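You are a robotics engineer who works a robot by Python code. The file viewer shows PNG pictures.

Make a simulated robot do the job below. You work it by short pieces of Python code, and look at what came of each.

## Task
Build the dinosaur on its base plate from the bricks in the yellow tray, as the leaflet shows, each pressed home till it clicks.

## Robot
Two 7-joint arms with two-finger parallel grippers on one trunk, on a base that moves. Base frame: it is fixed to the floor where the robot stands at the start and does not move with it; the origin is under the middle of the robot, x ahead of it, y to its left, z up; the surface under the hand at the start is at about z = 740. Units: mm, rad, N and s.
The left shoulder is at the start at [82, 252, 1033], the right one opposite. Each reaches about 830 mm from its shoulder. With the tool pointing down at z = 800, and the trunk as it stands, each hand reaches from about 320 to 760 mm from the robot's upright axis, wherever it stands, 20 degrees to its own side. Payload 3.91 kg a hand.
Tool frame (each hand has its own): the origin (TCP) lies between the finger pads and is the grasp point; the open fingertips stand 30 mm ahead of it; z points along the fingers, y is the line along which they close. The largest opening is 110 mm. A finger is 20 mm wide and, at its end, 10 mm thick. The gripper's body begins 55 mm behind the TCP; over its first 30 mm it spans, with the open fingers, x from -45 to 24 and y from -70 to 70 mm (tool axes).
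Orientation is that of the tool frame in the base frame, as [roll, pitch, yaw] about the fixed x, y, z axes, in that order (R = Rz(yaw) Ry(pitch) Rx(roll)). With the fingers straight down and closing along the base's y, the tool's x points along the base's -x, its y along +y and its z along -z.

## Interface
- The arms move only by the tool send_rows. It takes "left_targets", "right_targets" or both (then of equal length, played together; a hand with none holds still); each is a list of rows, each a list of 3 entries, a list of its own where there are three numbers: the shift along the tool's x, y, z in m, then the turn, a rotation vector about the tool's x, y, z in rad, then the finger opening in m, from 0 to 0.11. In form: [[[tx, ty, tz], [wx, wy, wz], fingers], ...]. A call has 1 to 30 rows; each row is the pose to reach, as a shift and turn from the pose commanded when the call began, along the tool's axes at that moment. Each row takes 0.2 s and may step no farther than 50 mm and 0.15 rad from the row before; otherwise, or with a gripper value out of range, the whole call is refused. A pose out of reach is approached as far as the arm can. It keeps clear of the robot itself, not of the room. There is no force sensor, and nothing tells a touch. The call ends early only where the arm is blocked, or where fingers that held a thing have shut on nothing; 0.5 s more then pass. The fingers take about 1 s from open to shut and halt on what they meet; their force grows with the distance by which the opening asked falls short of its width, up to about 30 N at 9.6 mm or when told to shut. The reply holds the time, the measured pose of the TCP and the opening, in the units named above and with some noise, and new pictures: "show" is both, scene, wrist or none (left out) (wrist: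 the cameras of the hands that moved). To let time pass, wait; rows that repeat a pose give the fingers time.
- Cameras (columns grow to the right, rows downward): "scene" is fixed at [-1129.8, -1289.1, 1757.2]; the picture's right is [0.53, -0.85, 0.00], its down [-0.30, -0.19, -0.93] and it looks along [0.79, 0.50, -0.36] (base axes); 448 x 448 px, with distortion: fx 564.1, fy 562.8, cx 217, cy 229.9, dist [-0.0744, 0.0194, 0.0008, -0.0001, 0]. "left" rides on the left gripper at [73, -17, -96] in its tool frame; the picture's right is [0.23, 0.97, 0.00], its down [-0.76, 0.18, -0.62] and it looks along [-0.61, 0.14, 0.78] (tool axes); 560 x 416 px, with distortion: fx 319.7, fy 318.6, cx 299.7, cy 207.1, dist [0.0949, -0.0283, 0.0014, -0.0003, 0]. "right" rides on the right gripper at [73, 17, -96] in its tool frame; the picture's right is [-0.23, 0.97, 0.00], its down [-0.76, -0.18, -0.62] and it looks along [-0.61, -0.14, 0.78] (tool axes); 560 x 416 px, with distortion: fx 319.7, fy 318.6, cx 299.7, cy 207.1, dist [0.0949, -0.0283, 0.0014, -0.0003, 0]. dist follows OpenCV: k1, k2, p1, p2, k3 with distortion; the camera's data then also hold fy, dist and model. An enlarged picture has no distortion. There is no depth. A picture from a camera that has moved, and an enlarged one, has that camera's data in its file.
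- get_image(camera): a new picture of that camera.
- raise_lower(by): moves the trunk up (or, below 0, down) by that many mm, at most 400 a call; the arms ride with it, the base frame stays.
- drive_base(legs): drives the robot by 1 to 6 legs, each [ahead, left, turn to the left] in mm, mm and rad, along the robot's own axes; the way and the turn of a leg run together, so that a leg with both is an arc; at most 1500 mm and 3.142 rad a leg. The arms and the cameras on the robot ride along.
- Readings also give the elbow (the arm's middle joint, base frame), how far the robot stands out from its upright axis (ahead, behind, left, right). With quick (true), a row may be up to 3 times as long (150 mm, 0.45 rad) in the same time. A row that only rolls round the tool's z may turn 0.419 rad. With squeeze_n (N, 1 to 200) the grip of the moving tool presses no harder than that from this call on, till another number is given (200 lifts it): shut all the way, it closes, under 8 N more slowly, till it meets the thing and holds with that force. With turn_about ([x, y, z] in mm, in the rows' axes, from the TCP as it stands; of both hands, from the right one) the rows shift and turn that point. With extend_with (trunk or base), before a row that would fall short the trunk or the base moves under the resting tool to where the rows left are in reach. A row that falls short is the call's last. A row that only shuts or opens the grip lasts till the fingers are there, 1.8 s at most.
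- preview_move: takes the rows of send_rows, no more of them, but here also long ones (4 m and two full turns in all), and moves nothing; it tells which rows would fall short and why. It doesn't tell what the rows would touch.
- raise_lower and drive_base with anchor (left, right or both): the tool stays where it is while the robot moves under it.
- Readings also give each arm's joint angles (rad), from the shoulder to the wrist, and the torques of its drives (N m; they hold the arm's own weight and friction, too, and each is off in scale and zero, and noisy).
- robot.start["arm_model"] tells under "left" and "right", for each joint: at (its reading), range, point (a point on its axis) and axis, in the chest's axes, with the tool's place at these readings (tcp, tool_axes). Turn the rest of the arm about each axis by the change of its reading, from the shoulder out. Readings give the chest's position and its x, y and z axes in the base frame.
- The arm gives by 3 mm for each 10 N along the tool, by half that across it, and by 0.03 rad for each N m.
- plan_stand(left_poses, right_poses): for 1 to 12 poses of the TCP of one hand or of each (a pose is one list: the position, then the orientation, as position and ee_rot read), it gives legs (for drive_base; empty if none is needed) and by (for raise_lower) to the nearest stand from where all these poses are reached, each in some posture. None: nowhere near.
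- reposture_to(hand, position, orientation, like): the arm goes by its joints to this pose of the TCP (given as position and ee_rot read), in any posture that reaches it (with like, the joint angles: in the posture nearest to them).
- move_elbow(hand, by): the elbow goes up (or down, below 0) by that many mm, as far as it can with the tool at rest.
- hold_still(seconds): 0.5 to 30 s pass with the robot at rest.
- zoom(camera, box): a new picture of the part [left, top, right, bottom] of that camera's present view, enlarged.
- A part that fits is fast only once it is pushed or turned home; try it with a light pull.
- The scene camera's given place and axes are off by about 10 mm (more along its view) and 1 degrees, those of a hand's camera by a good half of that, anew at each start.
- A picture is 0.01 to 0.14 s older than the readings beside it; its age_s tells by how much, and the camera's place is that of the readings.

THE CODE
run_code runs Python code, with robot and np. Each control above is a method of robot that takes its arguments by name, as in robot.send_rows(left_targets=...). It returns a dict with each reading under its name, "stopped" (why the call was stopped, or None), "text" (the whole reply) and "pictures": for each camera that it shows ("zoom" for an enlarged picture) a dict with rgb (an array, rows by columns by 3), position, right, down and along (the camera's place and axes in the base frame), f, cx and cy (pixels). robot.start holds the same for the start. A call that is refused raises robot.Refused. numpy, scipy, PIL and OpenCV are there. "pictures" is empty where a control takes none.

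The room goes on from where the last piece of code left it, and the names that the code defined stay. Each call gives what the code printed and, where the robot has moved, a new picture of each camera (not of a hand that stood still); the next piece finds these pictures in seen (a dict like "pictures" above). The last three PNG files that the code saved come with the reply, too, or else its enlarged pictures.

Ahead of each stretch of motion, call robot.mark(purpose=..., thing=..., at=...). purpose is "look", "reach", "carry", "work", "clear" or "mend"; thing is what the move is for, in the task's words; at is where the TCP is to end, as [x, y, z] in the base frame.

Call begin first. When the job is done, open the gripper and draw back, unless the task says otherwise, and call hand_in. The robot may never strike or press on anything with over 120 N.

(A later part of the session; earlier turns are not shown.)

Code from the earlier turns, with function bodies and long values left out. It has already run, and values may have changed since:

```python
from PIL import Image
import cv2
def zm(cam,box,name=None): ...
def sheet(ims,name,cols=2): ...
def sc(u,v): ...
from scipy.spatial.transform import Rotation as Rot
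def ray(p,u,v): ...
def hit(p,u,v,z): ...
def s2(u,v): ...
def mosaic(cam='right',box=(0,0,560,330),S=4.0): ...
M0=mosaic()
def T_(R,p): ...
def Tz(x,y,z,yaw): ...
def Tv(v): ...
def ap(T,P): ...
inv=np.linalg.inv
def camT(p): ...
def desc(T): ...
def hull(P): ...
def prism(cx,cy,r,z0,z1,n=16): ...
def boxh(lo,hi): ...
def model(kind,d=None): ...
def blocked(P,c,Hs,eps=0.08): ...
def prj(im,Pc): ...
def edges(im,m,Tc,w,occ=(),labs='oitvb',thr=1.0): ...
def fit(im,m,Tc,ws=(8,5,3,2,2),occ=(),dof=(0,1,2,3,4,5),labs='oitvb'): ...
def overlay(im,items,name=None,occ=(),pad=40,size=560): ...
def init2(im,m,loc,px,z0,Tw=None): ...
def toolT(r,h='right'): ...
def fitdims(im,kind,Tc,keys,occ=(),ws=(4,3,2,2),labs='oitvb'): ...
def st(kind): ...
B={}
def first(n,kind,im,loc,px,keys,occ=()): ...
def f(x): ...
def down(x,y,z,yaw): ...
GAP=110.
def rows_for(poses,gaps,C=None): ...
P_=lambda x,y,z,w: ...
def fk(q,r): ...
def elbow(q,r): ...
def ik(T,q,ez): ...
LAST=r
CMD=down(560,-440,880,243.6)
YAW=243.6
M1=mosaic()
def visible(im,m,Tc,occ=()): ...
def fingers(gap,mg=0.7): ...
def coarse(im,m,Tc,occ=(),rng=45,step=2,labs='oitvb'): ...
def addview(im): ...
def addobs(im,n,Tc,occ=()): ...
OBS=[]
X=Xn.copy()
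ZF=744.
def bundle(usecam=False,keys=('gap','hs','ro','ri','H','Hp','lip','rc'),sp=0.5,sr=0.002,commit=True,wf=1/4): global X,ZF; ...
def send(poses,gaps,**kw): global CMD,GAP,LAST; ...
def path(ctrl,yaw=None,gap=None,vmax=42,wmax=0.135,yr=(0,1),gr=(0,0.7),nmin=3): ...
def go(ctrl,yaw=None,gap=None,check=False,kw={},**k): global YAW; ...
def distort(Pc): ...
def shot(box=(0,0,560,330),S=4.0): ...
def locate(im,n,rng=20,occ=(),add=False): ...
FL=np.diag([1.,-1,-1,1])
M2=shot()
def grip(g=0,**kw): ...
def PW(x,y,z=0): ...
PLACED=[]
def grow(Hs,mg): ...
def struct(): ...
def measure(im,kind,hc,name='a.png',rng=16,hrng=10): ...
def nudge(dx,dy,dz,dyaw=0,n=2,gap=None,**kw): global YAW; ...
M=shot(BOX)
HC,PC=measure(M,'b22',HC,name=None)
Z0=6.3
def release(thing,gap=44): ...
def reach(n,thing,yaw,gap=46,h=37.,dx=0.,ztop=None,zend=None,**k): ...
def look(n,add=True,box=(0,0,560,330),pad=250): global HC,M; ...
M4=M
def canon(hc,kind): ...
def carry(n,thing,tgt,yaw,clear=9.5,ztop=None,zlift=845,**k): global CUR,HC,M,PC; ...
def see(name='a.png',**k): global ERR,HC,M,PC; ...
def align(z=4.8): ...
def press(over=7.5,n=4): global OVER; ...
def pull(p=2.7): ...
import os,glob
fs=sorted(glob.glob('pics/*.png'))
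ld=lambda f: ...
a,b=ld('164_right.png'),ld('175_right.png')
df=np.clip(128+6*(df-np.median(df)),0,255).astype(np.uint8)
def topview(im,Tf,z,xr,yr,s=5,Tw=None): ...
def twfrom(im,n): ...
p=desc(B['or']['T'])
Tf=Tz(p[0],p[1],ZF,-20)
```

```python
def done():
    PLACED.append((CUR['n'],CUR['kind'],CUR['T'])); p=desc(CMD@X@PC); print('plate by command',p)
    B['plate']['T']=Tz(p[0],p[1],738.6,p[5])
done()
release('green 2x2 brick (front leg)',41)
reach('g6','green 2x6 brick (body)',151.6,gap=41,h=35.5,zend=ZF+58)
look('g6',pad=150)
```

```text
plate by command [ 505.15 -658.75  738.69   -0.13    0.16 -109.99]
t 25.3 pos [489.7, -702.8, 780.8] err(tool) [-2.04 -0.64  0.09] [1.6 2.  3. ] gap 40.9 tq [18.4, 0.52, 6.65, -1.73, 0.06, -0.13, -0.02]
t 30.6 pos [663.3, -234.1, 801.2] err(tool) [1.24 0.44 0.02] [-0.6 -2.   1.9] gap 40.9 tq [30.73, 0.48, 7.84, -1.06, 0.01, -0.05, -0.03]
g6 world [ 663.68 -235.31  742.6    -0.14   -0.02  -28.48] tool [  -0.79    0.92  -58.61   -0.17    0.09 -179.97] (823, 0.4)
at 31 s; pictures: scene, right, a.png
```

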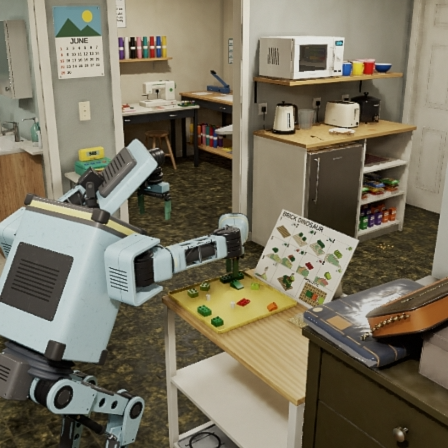

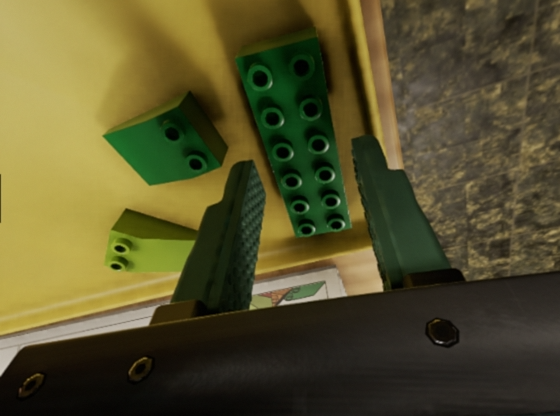

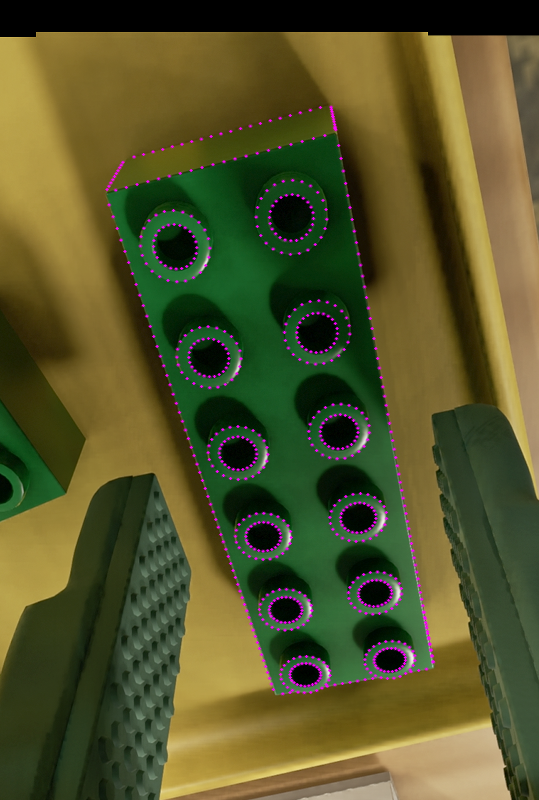

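```python
def descend(h,dx=0.,dyaw=0.):
    """from a hover: centre on the brick seen (HC) and go down till its bottom is h below the TCP"""
    global HC
    t=ap(X@HC,[dx,0,0]); d=np.array([t[0],t[1]+0.3,t[2]-h]); w=CMD[:3,:3]@d; c=CMD[:3,3].copy(); C0=CMD.copy()
    go([c+w*[1,1,0.25],c+w],YAW+dyaw,vmax=15); HC=inv(X)@inv(CMD)@C0@X@HC
for n in('gs','ls'): locate(M,n,add=True)
descend(35.5)
r=grip(0)
if 29<r['right_finger_gap']<33: carry('g6','green 2x6 brick (body)',(16,0,Z0+19.2,0),250.0,zlift=860)
```

```text
gs world [ 618.93 -284.74  742.21    0.04   -0.19   72.72] tool [ 14.93  65.71 -58.92   0.16  -0.18 -78.77] (283, 0.24)
ls world [ 655.72 -347.36  742.14   -0.1     0.34 -157.51] tool [-47.29 103.18 -59.1   -0.17   0.24  51.  ] (186, 0.26)
t 31.7 pos [665.0, -235.5, 778.2] err(tool) [-0.13  0.64 -0.09] [-0.6 -1.  -1.1] gap 40.9 tq [31.84, 0.16, 7.81, -0.85, 0.01, -0.06, 0.04]
t 32.2 pos [665.0, -235.5, 778.2] err(tool) [-0.13  0.64 -0.09] [-0.6 -1.  -1.1] gap 30.8 tq [31.45, 0.17, 7.64, -1.3, 0.04, -0.13, 0.03]
t 37.3 pos [500.1, -673.7, 808.1] err(tool) [-0.22 -0.66  1.  ] [ 0.6  4.  -1.9] gap 30.8 tq [19.04, -1.13, 7.82, -1.38, 0.04, -0.2, -0.01]
held(tool) [  0.7    0.15 -35.55  -0.12  -0.06   0.02] (696, 0.31) | plate(world) [ 505.76 -657.69  738.3    -0.06    0.08 -110.05] (523, 0.32)
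   brick in plate frame [17.78  0.31 34.28 -0.03 -0.37  0.17]
   OFF SEAT [ 1.78  0.31  8.78 -0.03 -0.37  0.17]  tcp in plate [16.88  0.11 69.82]
at 37 s; pictures: scene, right, a.png
```

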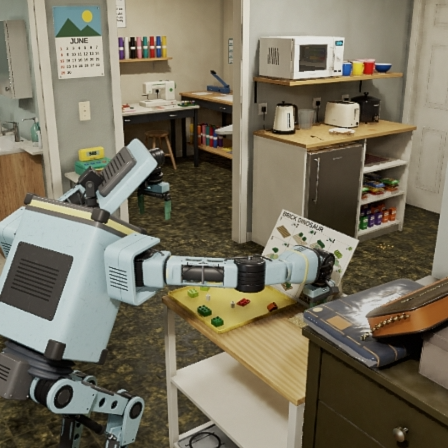

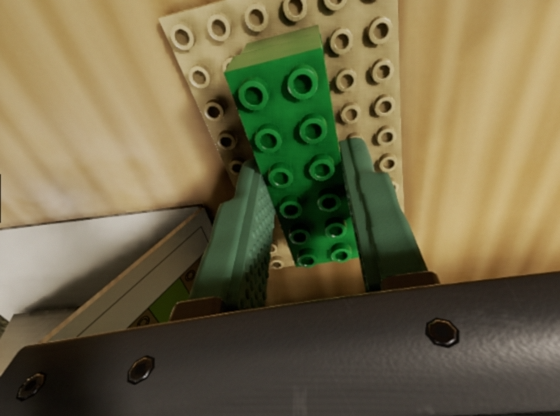

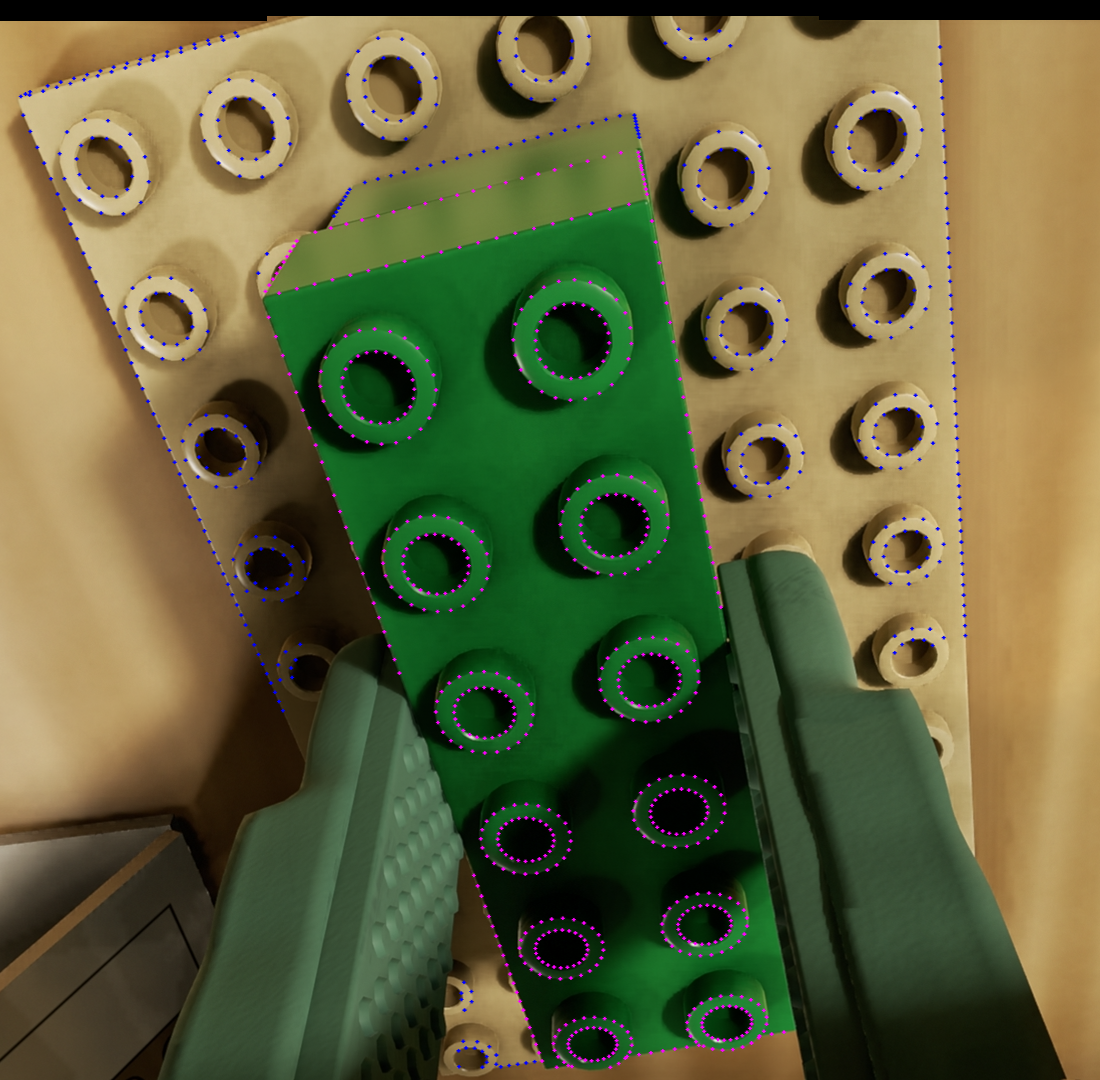

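```python
def measure(im,kind,hc,name='a.png',rng=24,hrng=10,inits=()):
    m=model(kind); cyl=kind=='cyl'
    hc=coarse(im,m,hc,im['occ'],rng=hrng)
    hc,q=fit(im,m,hc,occ=im['occ'],dof=(0,1,2) if cyl else (0,1,2,5),ws=(6,4,3))
    hc,q=fit(im,m,hc,occ=im['occ'],dof=(0,1,2) if cyl else range(6),ws=(4,3,2,2))
    s=struct(); occ=im['occ']+[(hc,grow(m['H'],0.7))]; best=None
    for p0 in [inv(im['Tw'])@B['plate']['T']]+list(inits):
        pc=coarse(im,s,p0,occ,rng=rng); pc,q2=fit(im,s,pc,occ=occ,ws=(8,6,4,3,2,2)); sc_=q2[0]/(q2[1]+0.5)
        if best is None or sc_>best[0]: best=(sc_,pc,q2)
    _,pc,q2=best
    print('held(tool)',desc(FL@X@hc),q,'| plate(cmd)',desc(im['cmd']@X@pc),q2)
    if name:
        o=im['rgb'].copy()
        for mm,T,oc,col in((m,hc,im['occ'],(255,0,255)),(s,pc,occ,(0,0,255))):
            for u,v in prj(im,ap(T,mm['P'][visible(im,mm,T,oc)])): cv2.circle(o,(int(u*16),int(v*16)),24,col,-1,cv2.LINE_AA,4)
        x0=max(0,int(im['cx']-560)); Image.fromarray(cv2.resize(o[:1150,x0:x0+1100],None,fx=.7,fy=.7,interpolation=cv2.INTER_AREA)).save(name)
    return hc,pc
def press(over=7.5,n=4):
    global OVER
    robot.mark(purpose='work',thing=CUR['thing']+': press home',at=(CMD[:3,3]-[0,0,ERR[2]]).tolist())
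    nudge(-ERR[0]*.7,-ERR[1]*.7,-ERR[2]-over,n=n); OVER=over; see('b.png',inits=[HC@inv(CUR['T'])]); return abs(ERR[2])<0.5
def pull(p=2.0):
    e0=ERR.copy(); t0=(inv(PC)@inv(X))[:3,3]
    robot.mark(purpose='work',thing=CUR['thing']+': light pull to check',at=(CMD[:3,3]+[0,0,OVER]).tolist())
    nudge(0,0,OVER+p,n=3); see('c.png',inits=[PC]); ok=np.abs(ERR-e0)[:3].max()<0.3 and np.abs(ERR-e0)[3:5].max()<0.6
    print('HOLDS' if ok else 'CHECK',(ERR-e0).round(2),((inv(PC)@inv(X))[:3,3]-t0).round(2))
    if ok: nudge(0,0,-p-0.3,n=1)
    return ok
if align():
    if press(11,5): pull()
```

```text
t 38.0 pos [500.1, -672.4, 805.0] err(tool) [ 0.33 -0.54  0.12] [-1.6  2.   1.2] gap 30.8 tq [18.51, -1.21, 7.65, -1.37, 0.07, -0.05, 0.05]
held(tool) [  0.77   0.14 -35.47  -0.12  -0.11   0.01] (696, 0.31) | plate(cmd) [ 505.57 -657.51  738.21    0.12    0.2  -109.99] (535, 0.37)
   OFF SEAT [ 0.2  -0.39  6.   -0.23 -0.31 -0.17]  tcp in plate [15.3  -0.45 66.97]
t 39.4 pos [498.6, -672.0, 799.1] err(tool) [  0.61   1.28 -10.98] [0.6 0.  1.2] gap 30.8 tq [7.58, -1.55, 3.07, -0.04, 0.12, 0.8, 0.12]
held(tool) [  0.68   0.17 -35.54  -0.03   0.02   0.04] (693, 0.29) | plate(cmd) [ 505.34 -657.5   727.1    -0.06    0.06 -110.06] (524, 0.34)
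   OFF SEAT [-0.03  0.07 -0.01  0.03 -0.04 -0.07]  tcp in plate [15.26 -0.14 61.04]
t 40.4 pos [501.1, -672.1, 802.0] err(tool) [-0.16 -1.1  -0.88] [-1.6  2.   1.2] gap 30.8 tq [19.63, -0.62, 7.71, -1.23, -0.02, -0.22, 0.04]
held(tool) [  0.68   0.19 -35.54  -0.03   0.02   0.04] (690, 0.26) | plate(cmd) [ 505.36 -657.51  740.08   -0.06    0.05 -110.07] (526, 0.35)
   OFF SEAT [-0.02  0.06  0.01  0.04 -0.03 -0.06]  tcp in plate [15.27 -0.16 61.05]
HOLDS [ 0.01 -0.01  0.02  0.    0.01  0.  ] [ 0.01 -0.03  0.01]
t 40.9 pos [500.7, -671.8, 800.2] err(tool) [-0.3  -0.62 -1.38] [0.6 0.  1.2] gap 30.8 tq [18.13, 0.45, 7.34, -1.0, -0.06, -0.06, 0.07]
at 41 s; pictures: scene, right, a.png, b.png, c.png
```

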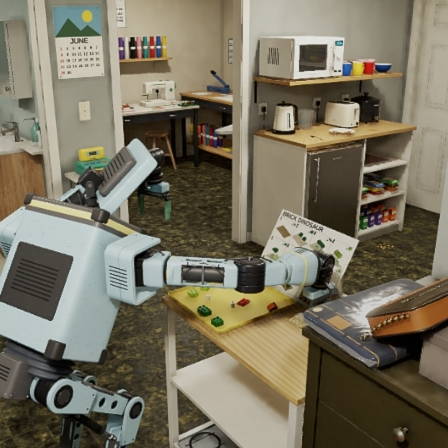

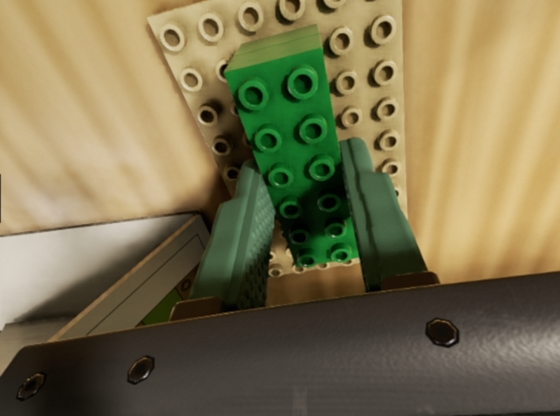

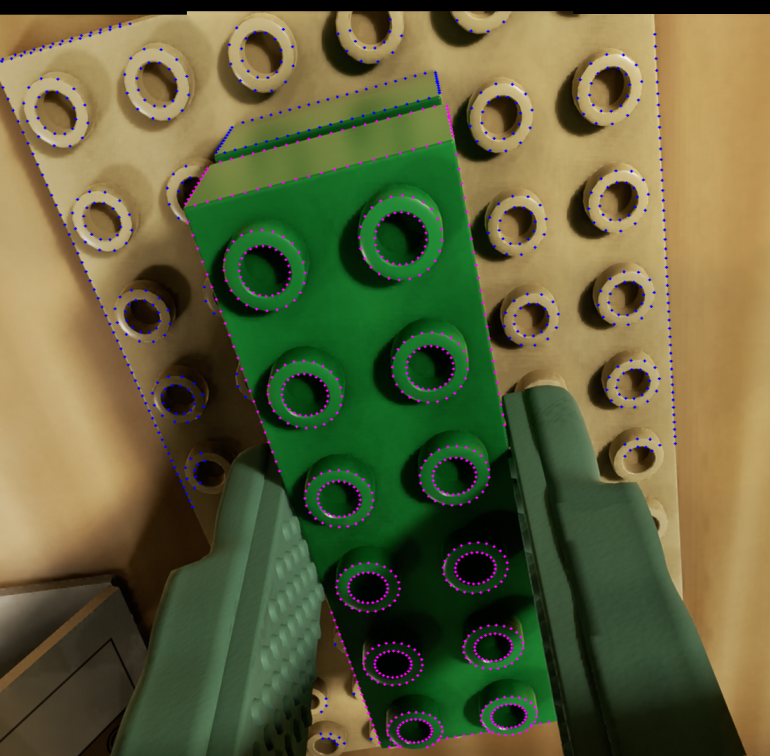

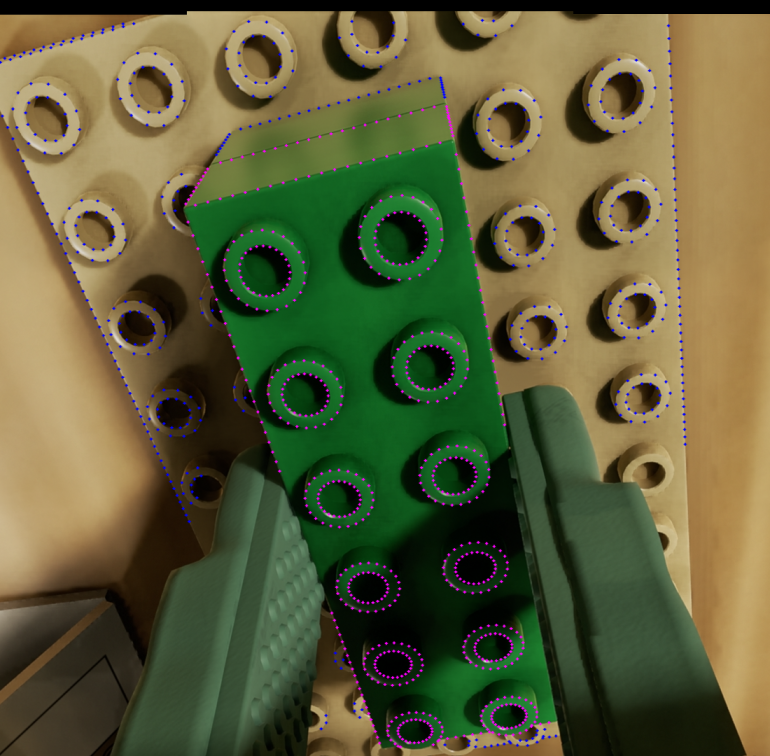

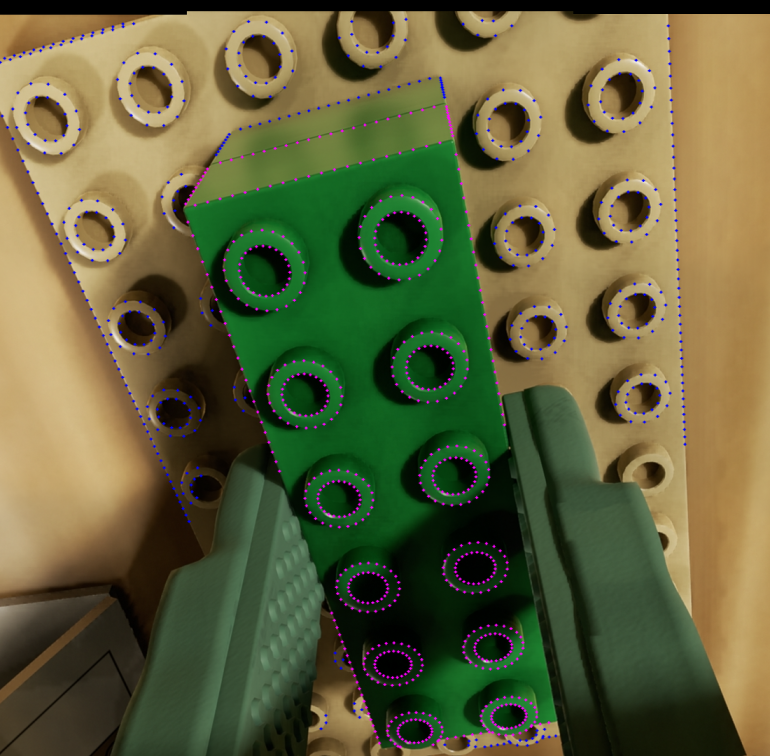

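```python
def reach(n,thing,yaw,gap=46,h=35.5,dx=0.,ztop=None,zend=None,zin=850,**k):
    p=ap(B[n]['T'],[dx,0,0]); z=ZF+h; c=CMD[:3,3].copy(); ztop=ztop or c[2]+55
    robot.mark(purpose='reach',thing=thing,at=[p[0],p[1],z])
    return go([(c[0],c[1],c[2]+22),(c[0],c[1],ztop),(p[0],p[1],zin),(p[0],p[1],max(z+30,(zend or z)+8)),(p[0],p[1],zend or z)],yaw,gap,check=True,**{**dict(yr=(0.2,0.8),gr=(0.25,0.6)),**k})
def carry(n,thing,tgt,yaw,clear=9.5,ztop=None,zlift=845,off=(0,0),**k):
    global HC,PC,M,CUR
    kind=B[n]['kind']; HC=canon(HC,kind); h=X@HC; h[1,3]=-0.3; CUR=dict(n=n,kind=kind,thing=thing,T=Tz(*tgt))
    if kind!='cyl':
        w=desc(FL@h)[5]; h=h@Tz(0,0,0,180*round(w/180)-w)
    HC=inv(X)@h
    p=PW(*tgt[:3])-down(0,0,0,yaw)[:3,:3]@h[:3,3]; c=CMD[:3,3].copy(); ztop=ztop or p[2]+60
    robot.mark(purpose='carry',thing=thing,at=p.tolist()); p=p+B['plate']['T'][:3,:3]@[off[0],off[1],0]
    go([(c[0],c[1],c[2]+25),(c[0],c[1],zlift),(p[0],p[1],ztop),(p[0],p[1],p[2]+clear+20),(p[0],p[1],p[2]+clear)],yaw,check=True,**{**dict(yr=(0.2,0.85),vmax=38),**k})
    see()
done()
for n in('l1','l2','w2'): B[n]['T'][:2,3]+=[-0.7,0.3]
release('green 2x6 brick (body)',46)
reach('l2','first lime 2x2 brick',283.4)
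look('l2')
```

```text
plate by command [ 505.36 -657.51  737.78   -0.06    0.05 -110.07]
t 41.4 pos [501.0, -672.3, 798.5] err(tool) [ 0.06 -1.07  0.32] [0.6 0.  1.2] gap 45.9 tq [18.64, -0.45, 7.22, -1.25, 0.0, -0.16, 0.05]
t 45.9 pos [538.4, -187.2, 778.1] err(tool) [0.75 0.28 0.62] [ 2.6  1.  -0.9] gap 45.9 tq [26.13, 0.08, 9.16, -0.33, 0.01, -0.12, 0.03]
l2 world [ 537.92 -187.17  742.6     0.15    0.26   13.47] tool [ -0.17  -0.56 -35.49   0.21   0.41  90.01] (298, 0.25)
at 46 s; pictures: scene, right, a.png
```

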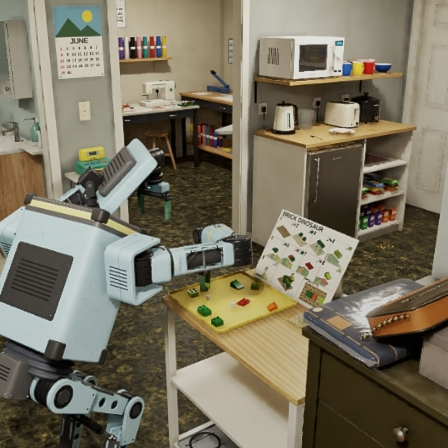

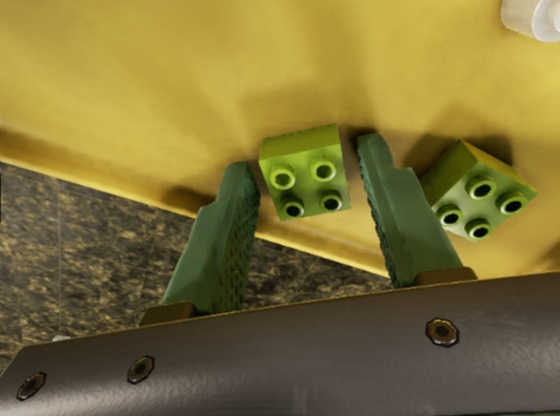

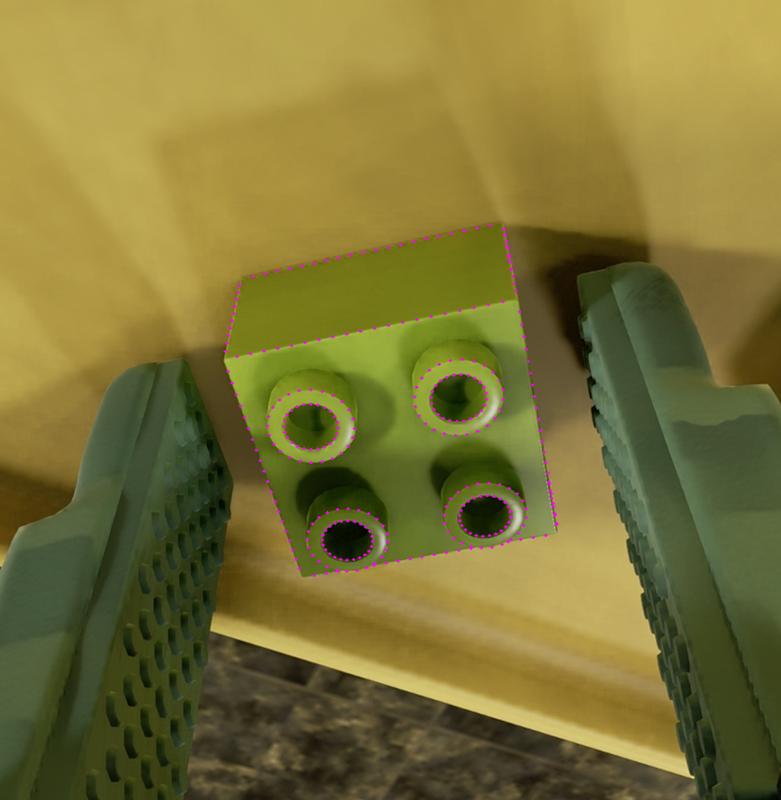

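```python
def update(n):
    Tc=locate(M,n,add=True); p=desc(M['cmd']@X@Tc); B[n]['T']=Tz(p[0],p[1],ZF,p[5]); print('  ->',p)
def seat(over=7.5):
    if np.hypot(*ERR[:2])<6 and align():
        if press(over): return pull()
update('l1')
r=grip(0)
if 29<r['right_finger_gap']<33:
    carry('l2','first lime 2x2 brick',(16,0,Z0+38.4,0),250.0)
    seat()
```

```text
l1 world [ 468.12 -177.66  742.84   -0.13    0.    -27.82] tool [-25.67 -66.22 -35.06  -0.19   0.15  48.72] (195, 0.15)
  -> [ 468.14 -176.79  743.66   -0.19    0.15  -27.88]
t 46.8 pos [538.6, -187.2, 777.9] err(tool) [0.79 0.09 0.82] [ 3.6  1.  -0.9] gap 30.6 tq [26.08, -0.09, 9.24, -0.47, 0.04, -0.11, 0.02]
t 51.6 pos [500.4, -674.4, 826.9] err(tool) [ 1.39 -1.44  1.39] [-3.6 -0.   2.1] gap 30.6 tq [18.45, -1.28, 7.45, -1.19, 0.02, -0.14, 0.05]
held(tool) [ -0.11  -0.03 -35.17  -0.56   0.21  -0.02] (268, 0.31) | plate(cmd) [ 505.4  -656.43  738.92    0.04   -0.01 -109.99] (1105, 0.33)
   OFF SEAT [ 1.1   0.01  9.5  -0.6   0.22 -0.03]  tcp in plate [17.22  0.06 89.37]
t 52.3 pos [498.6, -671.8, 823.2] err(tool) [0.67 1.14 0.4 ] [-3.6 -0.   2.7] gap 30.6 tq [17.88, -2.19, 7.85, -1.29, 0.06, -0.06, 0.0]
held(tool) [ -0.11  -0.03 -35.16  -0.56   0.23  -0.03] (270, 0.3) | plate(cmd) [ 506.59 -656.64  737.86    0.02   -0.02 -109.93] (1141, 0.34)
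   OFF SEAT [ 0.21 -1.21  5.87 -0.58  0.24 -0.06]  tcp in plate [16.33 -1.17 85.73]
at 52 s; pictures: scene, right, a.png
```

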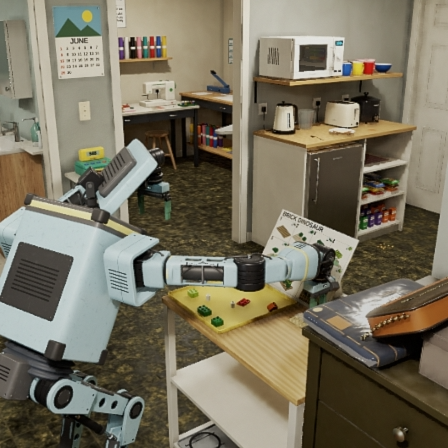

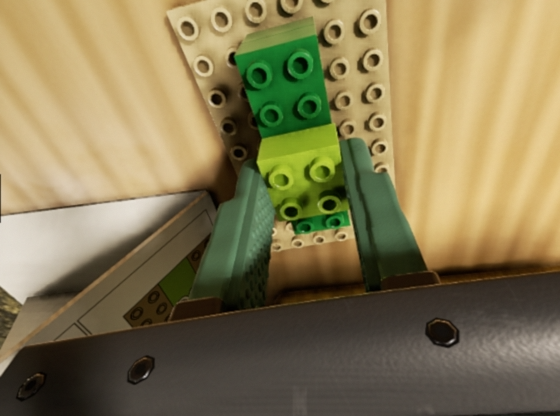

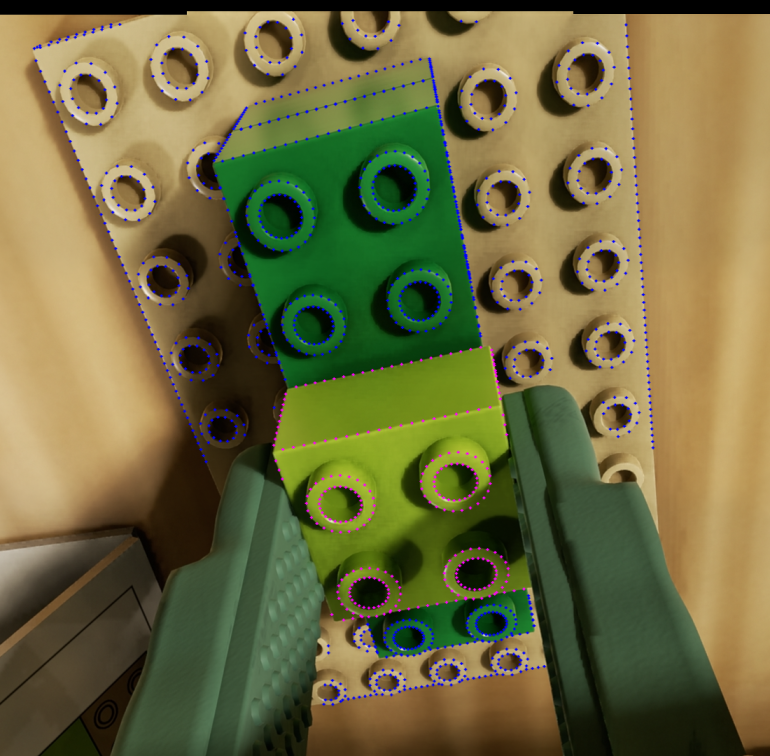

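```python
def nudge(dx,dy,dz,dyaw=0,n=2,gap=None,tilt=(0,0),**kw):
    """shift in plate axes, sideways part first; turns are about the held brick's bottom"""
    global YAW
    Rp=B['plate']['T'][:3,:3]; poses=[]; piv=(CMD@X@HC)[:3,3]; Rm=Rot.from_rotvec(Rp@np.radians([tilt[0],tilt[1],dyaw])).as_matrix()
    for i in range(1,n+1):
        T=T_(Rm,piv-Rm@piv)@CMD; T[:3,3]+=Rp@[dx,dy,dz*i/n]; poses.append(T)
    YAW+=dyaw
    return send(poses,[GAP if gap is None else gap]*n,**kw)
def align(z=4.8,tol=0.6):
    cyl=CUR['kind']=='cyl'; tl=[0 if cyl or abs(e)<0.35 else -e for e in ERR[3:5]]
    nudge(-ERR[0],-ERR[1],min(0,z-ERR[2]),0 if cyl else -ERR[5],tilt=tl,n=2 if ERR[2]-z>2 else 1); see(); return np.hypot(*ERR[:2])<tol
def seat(over=7.5):
    if np.hypot(*ERR[:2])<6 and (align() or (ERR[2]>4.3 and align(4.6))):
        if press(over): return pull()
seat()
```

```text
t 52.9 pos [501.1, -673.2, 822.6] err(tool) [ 1.34 -0.83 -0.06] [ 1.4 -1.   1.8] gap 30.6 tq [17.66, -1.15, 7.52, -0.73, 0.03, -0.08, 0.01]
held(tool) [ -0.1   -0.03 -35.16  -0.52   0.21  -0.05] (273, 0.3) | plate(cmd) [ 505.42 -656.99  738.03   -0.12   -0.11 -109.88] (1124, 0.34)
   OFF SEAT [-0.63  0.85  4.61  0.18  0.32 -0.07]  tcp in plate [15.54  0.44 84.47]
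t 53.3 pos [500.2, -672.5, 823.7] err(tool) [ 0.36 -0.61 -1.18] [-0.6 -1.   3.1] gap 30.6 tq [18.67, -1.48, 7.82, -1.05, 0.09, -0.08, 0.04]
held(tool) [ -0.12  -0.03 -35.18  -0.58   0.23  -0.01] (271, 0.29) | plate(cmd) [ 506.18 -657.58  738.13   -0.1    -0.08 -109.85] (1122, 0.36)
   OFF SEAT [-0.35 -0.91  4.48  0.11  0.31  0.01]  tcp in plate [15.82 -1.3  84.36]
at 53 s; pictures: scene, a.png
```

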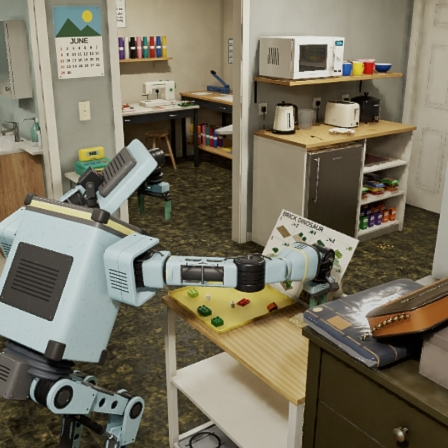

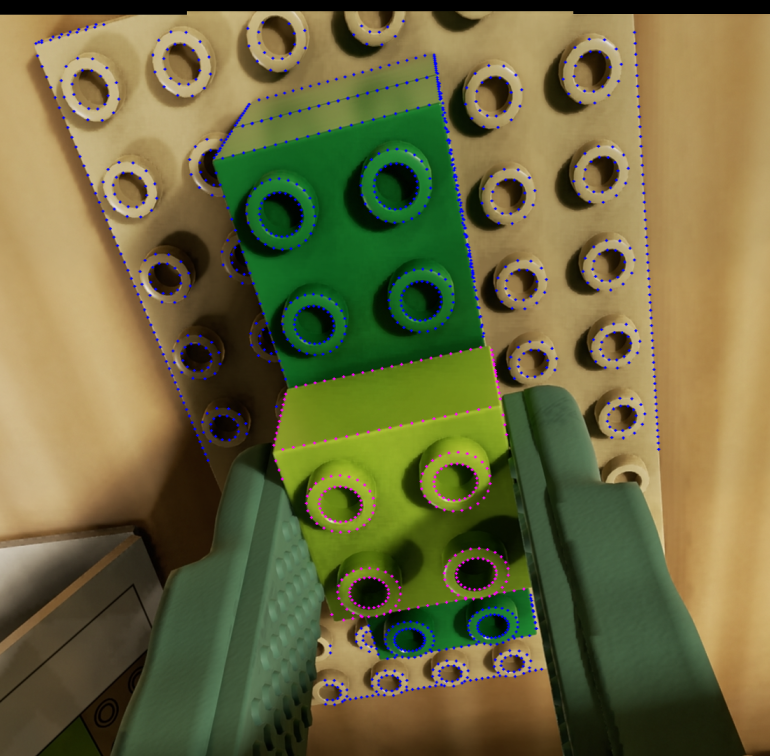

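```python
SEATS=[]
def cmdb(): return B['plate']['T'][:3,:3].T@(CMD@X@HC)[:3,3]
_see=see
def see(name='a.png',**k):
    _see(name,**k)
    if ERR[2]>3.5: SEATS.append(cmdb()-ERR[:3])
def press(over=7.5,n=4,d=None):
    global OVER
    if d is None: d=0.65*np.mean(SEATS,0)+0.35*SEATS[-1]-cmdb()
    robot.mark(purpose='work',thing=CUR['thing']+': press home',at=(CMD[:3,3]+[0,0,d[2]]).tolist())
    nudge(d[0],d[1],d[2]-over,n=n); OVER=over; see('b.png',inits=[HC@inv(CUR['T'])]); return abs(ERR[2])<0.5
if press(7.5,d=(0.1,0.5,-4.4)): pull(2.3)
```

```text
t 54.3 pos [498.3, -671.5, 818.1] err(tool) [-0.04  1.96 -7.51] [4.4 3.  4. ] gap 30.6 tq [7.61, -2.3, 3.52, -0.16, 0.44, 0.06, 0.0]
held(tool) [ -0.13  -0.03 -35.17  -0.55   0.26  -0.04] (275, 0.33) | plate(cmd) [ 505.99 -656.94  730.38   -0.28    0.12 -109.87] (1111, 0.35)
   OFF SEAT [ 0.12 -0.14  0.4   0.31  0.14 -0.  ]  tcp in plate [16.18 -0.65 80.26]
t 55.7 pos [500.4, -673.6, 820.9] err(tool) [ 1.23 -0.66 -0.48] [ 1.4 -1.   4.1] gap 30.6 tq [19.14, -1.12, 7.96, -0.98, 0.02, -0.18, 0.01]
held(tool) [ -0.13   0.   -35.16  -0.48   0.25  -0.08] (276, 0.33) | plate(cmd) [ 506.2  -657.09  740.21    0.04    0.02 -109.86] (1108, 0.34)
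   OFF SEAT [ 0.13 -0.11  0.35  0.07  0.23 -0.05]  tcp in plate [16.25 -0.45 80.21]
HOLDS [ 0.01  0.03 -0.04 -0.25  0.09 -0.05] [ 0.07  0.2  -0.05]
t 56.6 pos [499.9, -671.7, 818.8] err(tool) [-0.39  0.45 -0.99] [ 1.4 -1.   4.1] gap 30.6 tq [14.68, -1.81, 6.5, -0.92, 0.14, -0.03, 0.0]
at 57 s; pictures: scene, right, b.png, c.png
```

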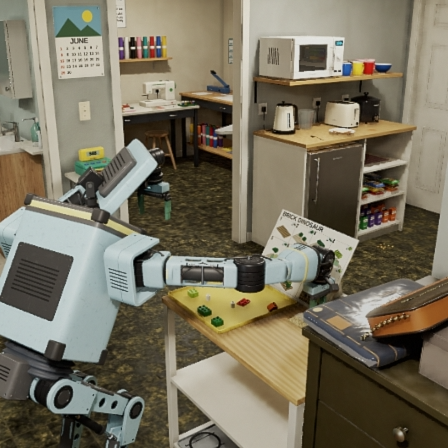

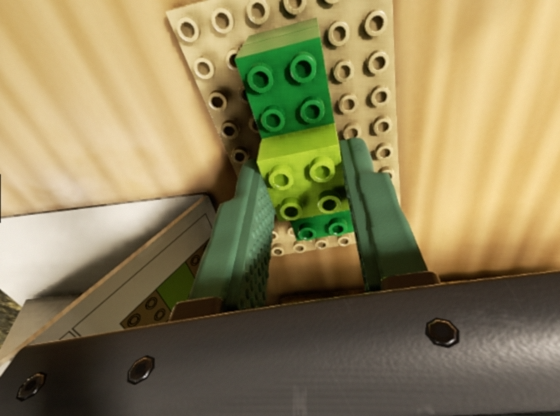

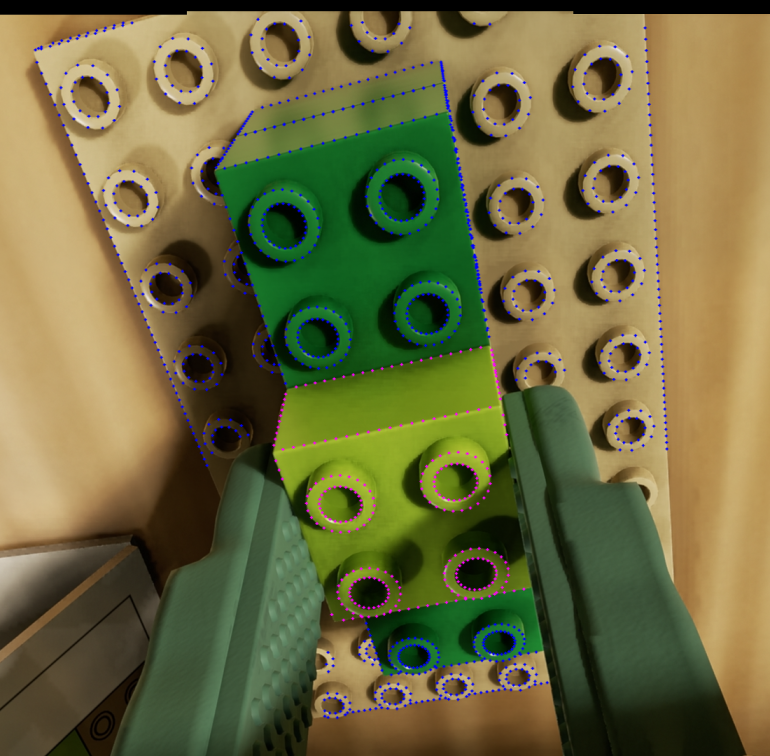

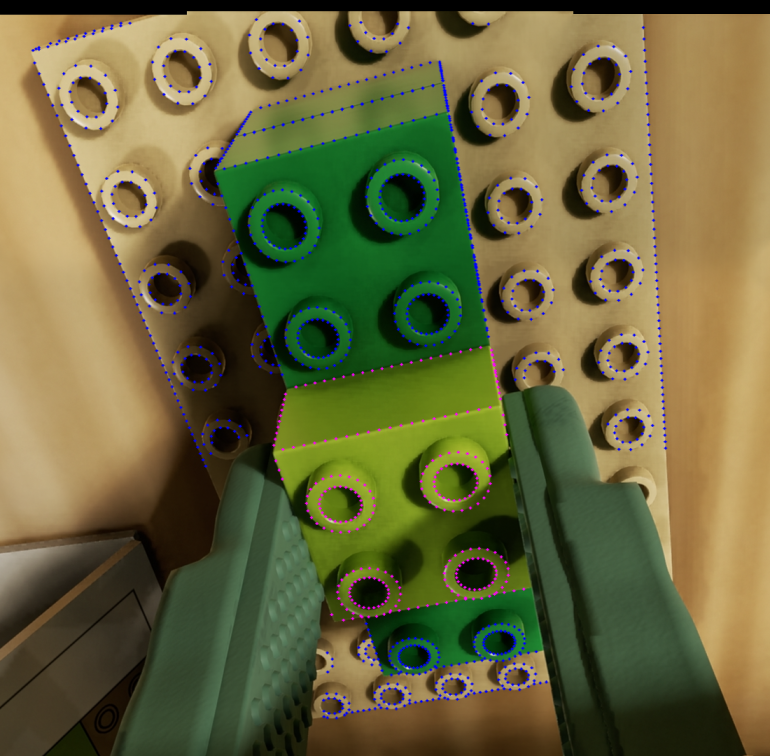

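```python
done(); SEATS.clear()
release('first lime 2x2 brick',46)
reach('l1','second lime 2x2 brick',242.1,zin=828)
look('l1'); print(LAST['left_position'],LAST['right_elbow'])
```

```text
plate by command [ 506.2  -657.09  737.61    0.04    0.02 -109.86]
t 57.2 pos [499.6, -672.2, 815.8] err(tool) [0.18 0.59 2.01] [ 1.4 -0.   0. ] gap 45.7 tq [17.79, -0.73, 7.59, -0.8, 0.04, -0.02, 0.04]
t 61.6 pos [468.0, -177.7, 780.7] err(tool) [ 0.87 -0.3  -1.98] [-0.6  5.  -3.7] gap 45.7 tq [22.58, 0.25, 9.06, -0.08, 0.04, -0.2, 0.02]
l1 world [ 467.69 -178.23  744.64   -0.05    0.31  -27.65] tool [  0.43  -0.   -36.07   0.24   0.28  90.04] (306, 0.31)
[430.9, -37.6, 1083.9] [346.2, -450.8, 1032.7]
at 62 s; pictures: scene, right, a.png
```

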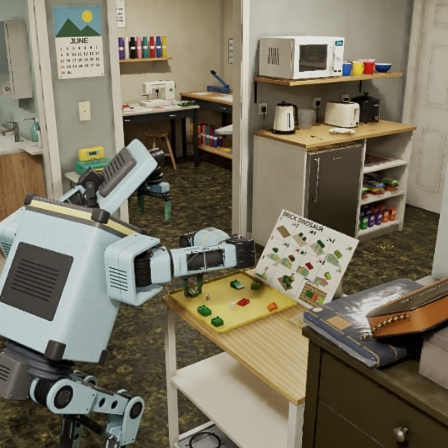

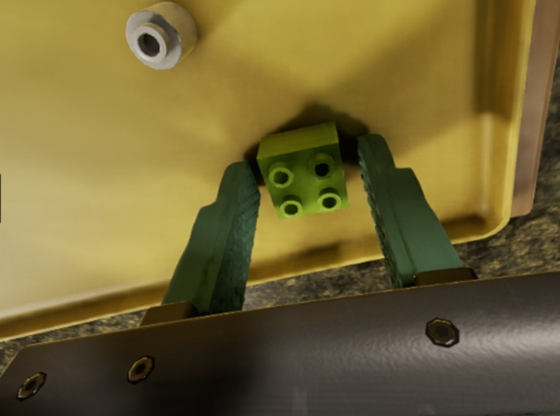

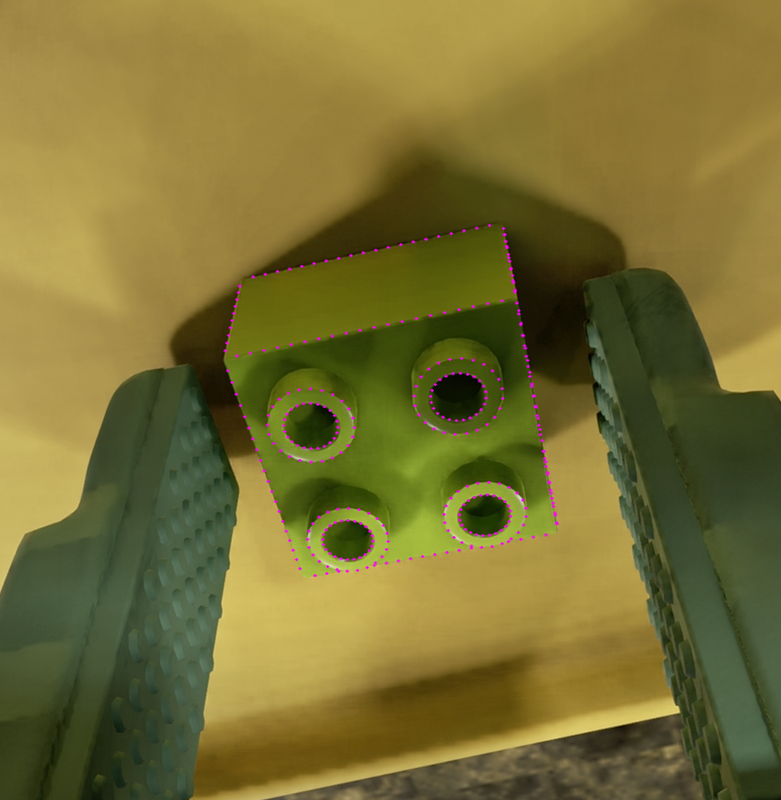

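```python
update('w2')
def audit(im,pc,extra=()):
    s=struct()
    for n,k,T in PLACED:
        m=model(k); oth=[h@inv(T2) for n2,k2,T2 in PLACED if n2!=n for h in model(k2)['H']]
        occ=im['occ']+list(extra)+[(pc,oth)]
        if (visible(im,m,pc@T,occ)&np.isin(m['L'],['o','i'])).sum()<40: continue
        Tc,q=fit(im,m,pc@T,occ=occ,ws=(4,3,2,2),dof=(0,1,2)); print('   audit',n,((inv(pc)@Tc)[:3,3]-T[:3,3]).round(2),q)
r=grip(0)
if 29<r['right_finger_gap']<33:
    carry('l1','second lime 2x2 brick',(48,0,Z0+38.4,0),250.1,zlift=832,off=(3,0))
    audit(M,PC,[(HC,grow(model('b22')['H'],.7))])
```

```text
w2 world [ 469.09 -246.65  743.92   -0.      0.     -0.1 ] tool [ 60.37  33.03 -37.06   0.24  -0.16 117.59] (108, 0.31)
  -> [ 469.08 -245.59  741.66    0.24   -0.16   -0.31]
t 62.4 pos [467.9, -177.8, 780.7] err(tool) [ 1.   -0.26 -1.98] [-0.6  4.  -3.7] gap 31.0 tq [23.03, 0.01, 8.78, -0.3, 0.06, -0.13, -0.01]
t 67.3 pos [490.0, -705.0, 828.9] err(tool) [-0.   -1.34 -0.03] [-3.6 -5.  -3.1] gap 31.0 tq [18.38, -0.71, 6.89, -0.88, 0.07, -0.09, 0.01]
held(tool) [  0.24   0.09 -36.09  -0.14   0.31  -0.06] (268, 0.29) | plate(cmd) [ 505.93 -657.87  738.63    0.19   -0.2  -110.26] (1041, 0.28)
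   OFF SEAT [ 2.16  0.31  9.28 -0.32  0.5   0.3 ]  tcp in plate [50.05  0.33 90.07]
   audit g6 [-0.28  0.13 -0.25] (181, 0.28)
   audit l2 [ 0.51 -0.09  0.55] (219, 0.36)
at 67 s; pictures: scene, right, a.png
```

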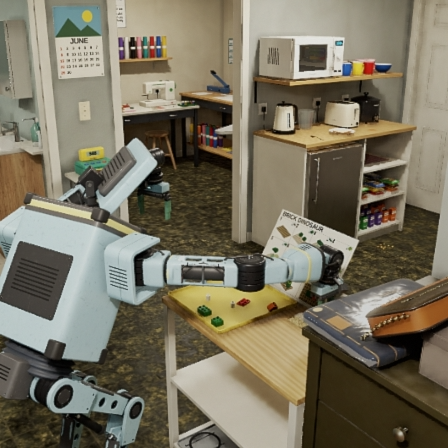

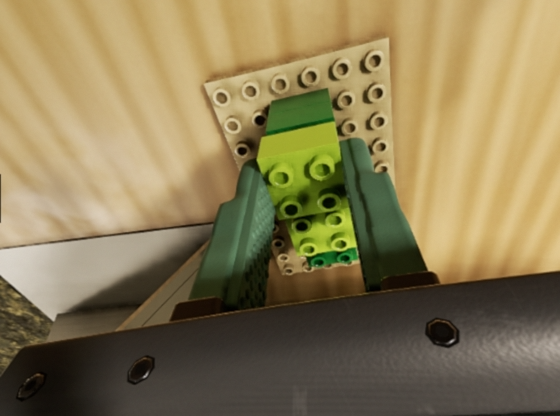

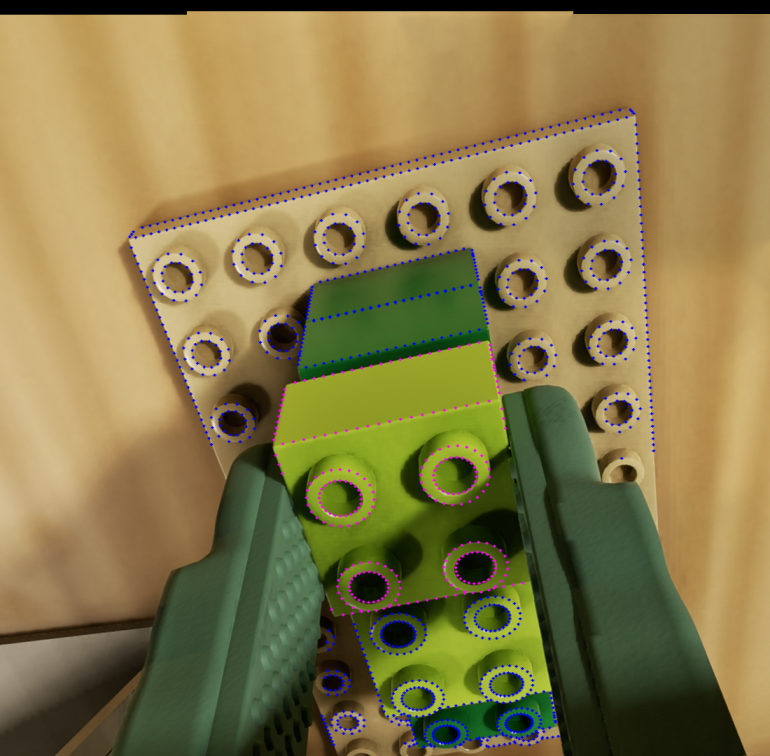

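```python
def press(over=7.5,n=4,d=None):
    global OVER
    if d is None: d=0.65*np.mean(SEATS,0)+0.35*SEATS[-1]-cmdb()
    robot.mark(purpose='work',thing=CUR['thing']+': press home',at=(CMD[:3,3]+[0,0,d[2]]).tolist())
    nudge(d[0],d[1],d[2]-over,n=n); OVER=over; see('b.png',inits=[HC@inv(CUR['T'])]); return abs(ERR[2])<0.7
def pull(p=2.5):
    global MP
    e0=ERR.copy(); t0=(inv(PC)@inv(X))[:3,3]; MP=M; p+=max(0,e0[2])
    robot.mark(purpose='work',thing=CUR['thing']+': light pull to check',at=(CMD[:3,3]+[0,0,OVER]).tolist())
    nudge(0,0,OVER+p,n=3); see('c.png',inits=[PC]); ok=np.abs(ERR-e0)[:3].max()<0.35 and np.abs(ERR-e0)[3:5].max()<0.7
    print('HOLDS' if ok else 'CHECK',(ERR-e0).round(2),((inv(PC)@inv(X))[:3,3]-t0).round(2),'camera rose',(M['position']-MP['position'])[2].round(1))
    if ok: nudge(0,0,-p+max(0,e0[2]),n=1)
    return ok
def seat(over=7.5,z=5.2):
    if np.hypot(*ERR[:2])<6 and align(z,1.6):
        if press(over): return pull()
seat()
```

```text
t 68.2 pos [489.5, -702.9, 824.7] err(tool) [ 0.67 -0.46  0.09] [0.5 1.2 3.7] gap 31.0 tq [17.89, -0.61, 7.04, -0.99, 0.13, -0.04, -0.05]
held(tool) [  0.25   0.1  -36.07  -0.1    0.32  -0.09] (269, 0.26) | plate(cmd) [ 505.77 -656.8   739.02    0.1     0.   -110.05] (957, 0.3)
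   OFF SEAT [ 0.79  0.25  4.99 -0.19 -0.19 -0.23]  tcp in plate [48.22  0.21 85.76]
t 69.4 pos [488.9, -701.8, 818.9] err(tool) [ 0.43  0.3  -6.68] [ 3.5 -0.8  1.7] gap 31.0 tq [10.11, -1.01, 4.12, 0.27, 0.33, 0.15, 0.04]
held(tool) [  0.24   0.06 -36.05  -0.24   0.39  -0.04] (275, 0.29) | plate(cmd) [ 505.6  -656.87  731.22   -0.14   -0.01 -110.01] (843, 0.27)
   OFF SEAT [ 0.12 -0.07  0.23 -0.09 -0.1  -0.22]  tcp in plate [47.58 -0.21 80.98]
t 70.4 pos [490.7, -701.7, 820.1] err(tool) [-0.36 -1.35  2.34] [-0.6  1.2  2.7] gap 31.0 tq [19.32, -1.15, 7.2, -1.39, 0.02, -0.18, -0.04]
held(tool) [  0.24   0.07 -36.05  -0.21   0.38  -0.05] (274, 0.3) | plate(cmd) [ 505.62 -656.87  741.44   -0.13   -0.01 -110.02] (842, 0.29)
   OFF SEAT [ 0.12 -0.05  0.24 -0.08 -0.11 -0.23]  tcp in plate [47.58 -0.2  80.99]
HOLDS [-0.    0.01  0.01  0.02 -0.01 -0.  ] [-0.    0.01  0.01] camera rose 1.9
t 71.0 pos [489.5, -700.6, 820.0] err(tool) [-0.96  0.16 -0.06] [ 1.5 -0.8  2.7] gap 31.0 tq [17.19, -1.12, 6.8, -1.55, 0.02, -0.06, -0.01]
at 71 s; pictures: scene, right, a.png, b.png, c.png
```

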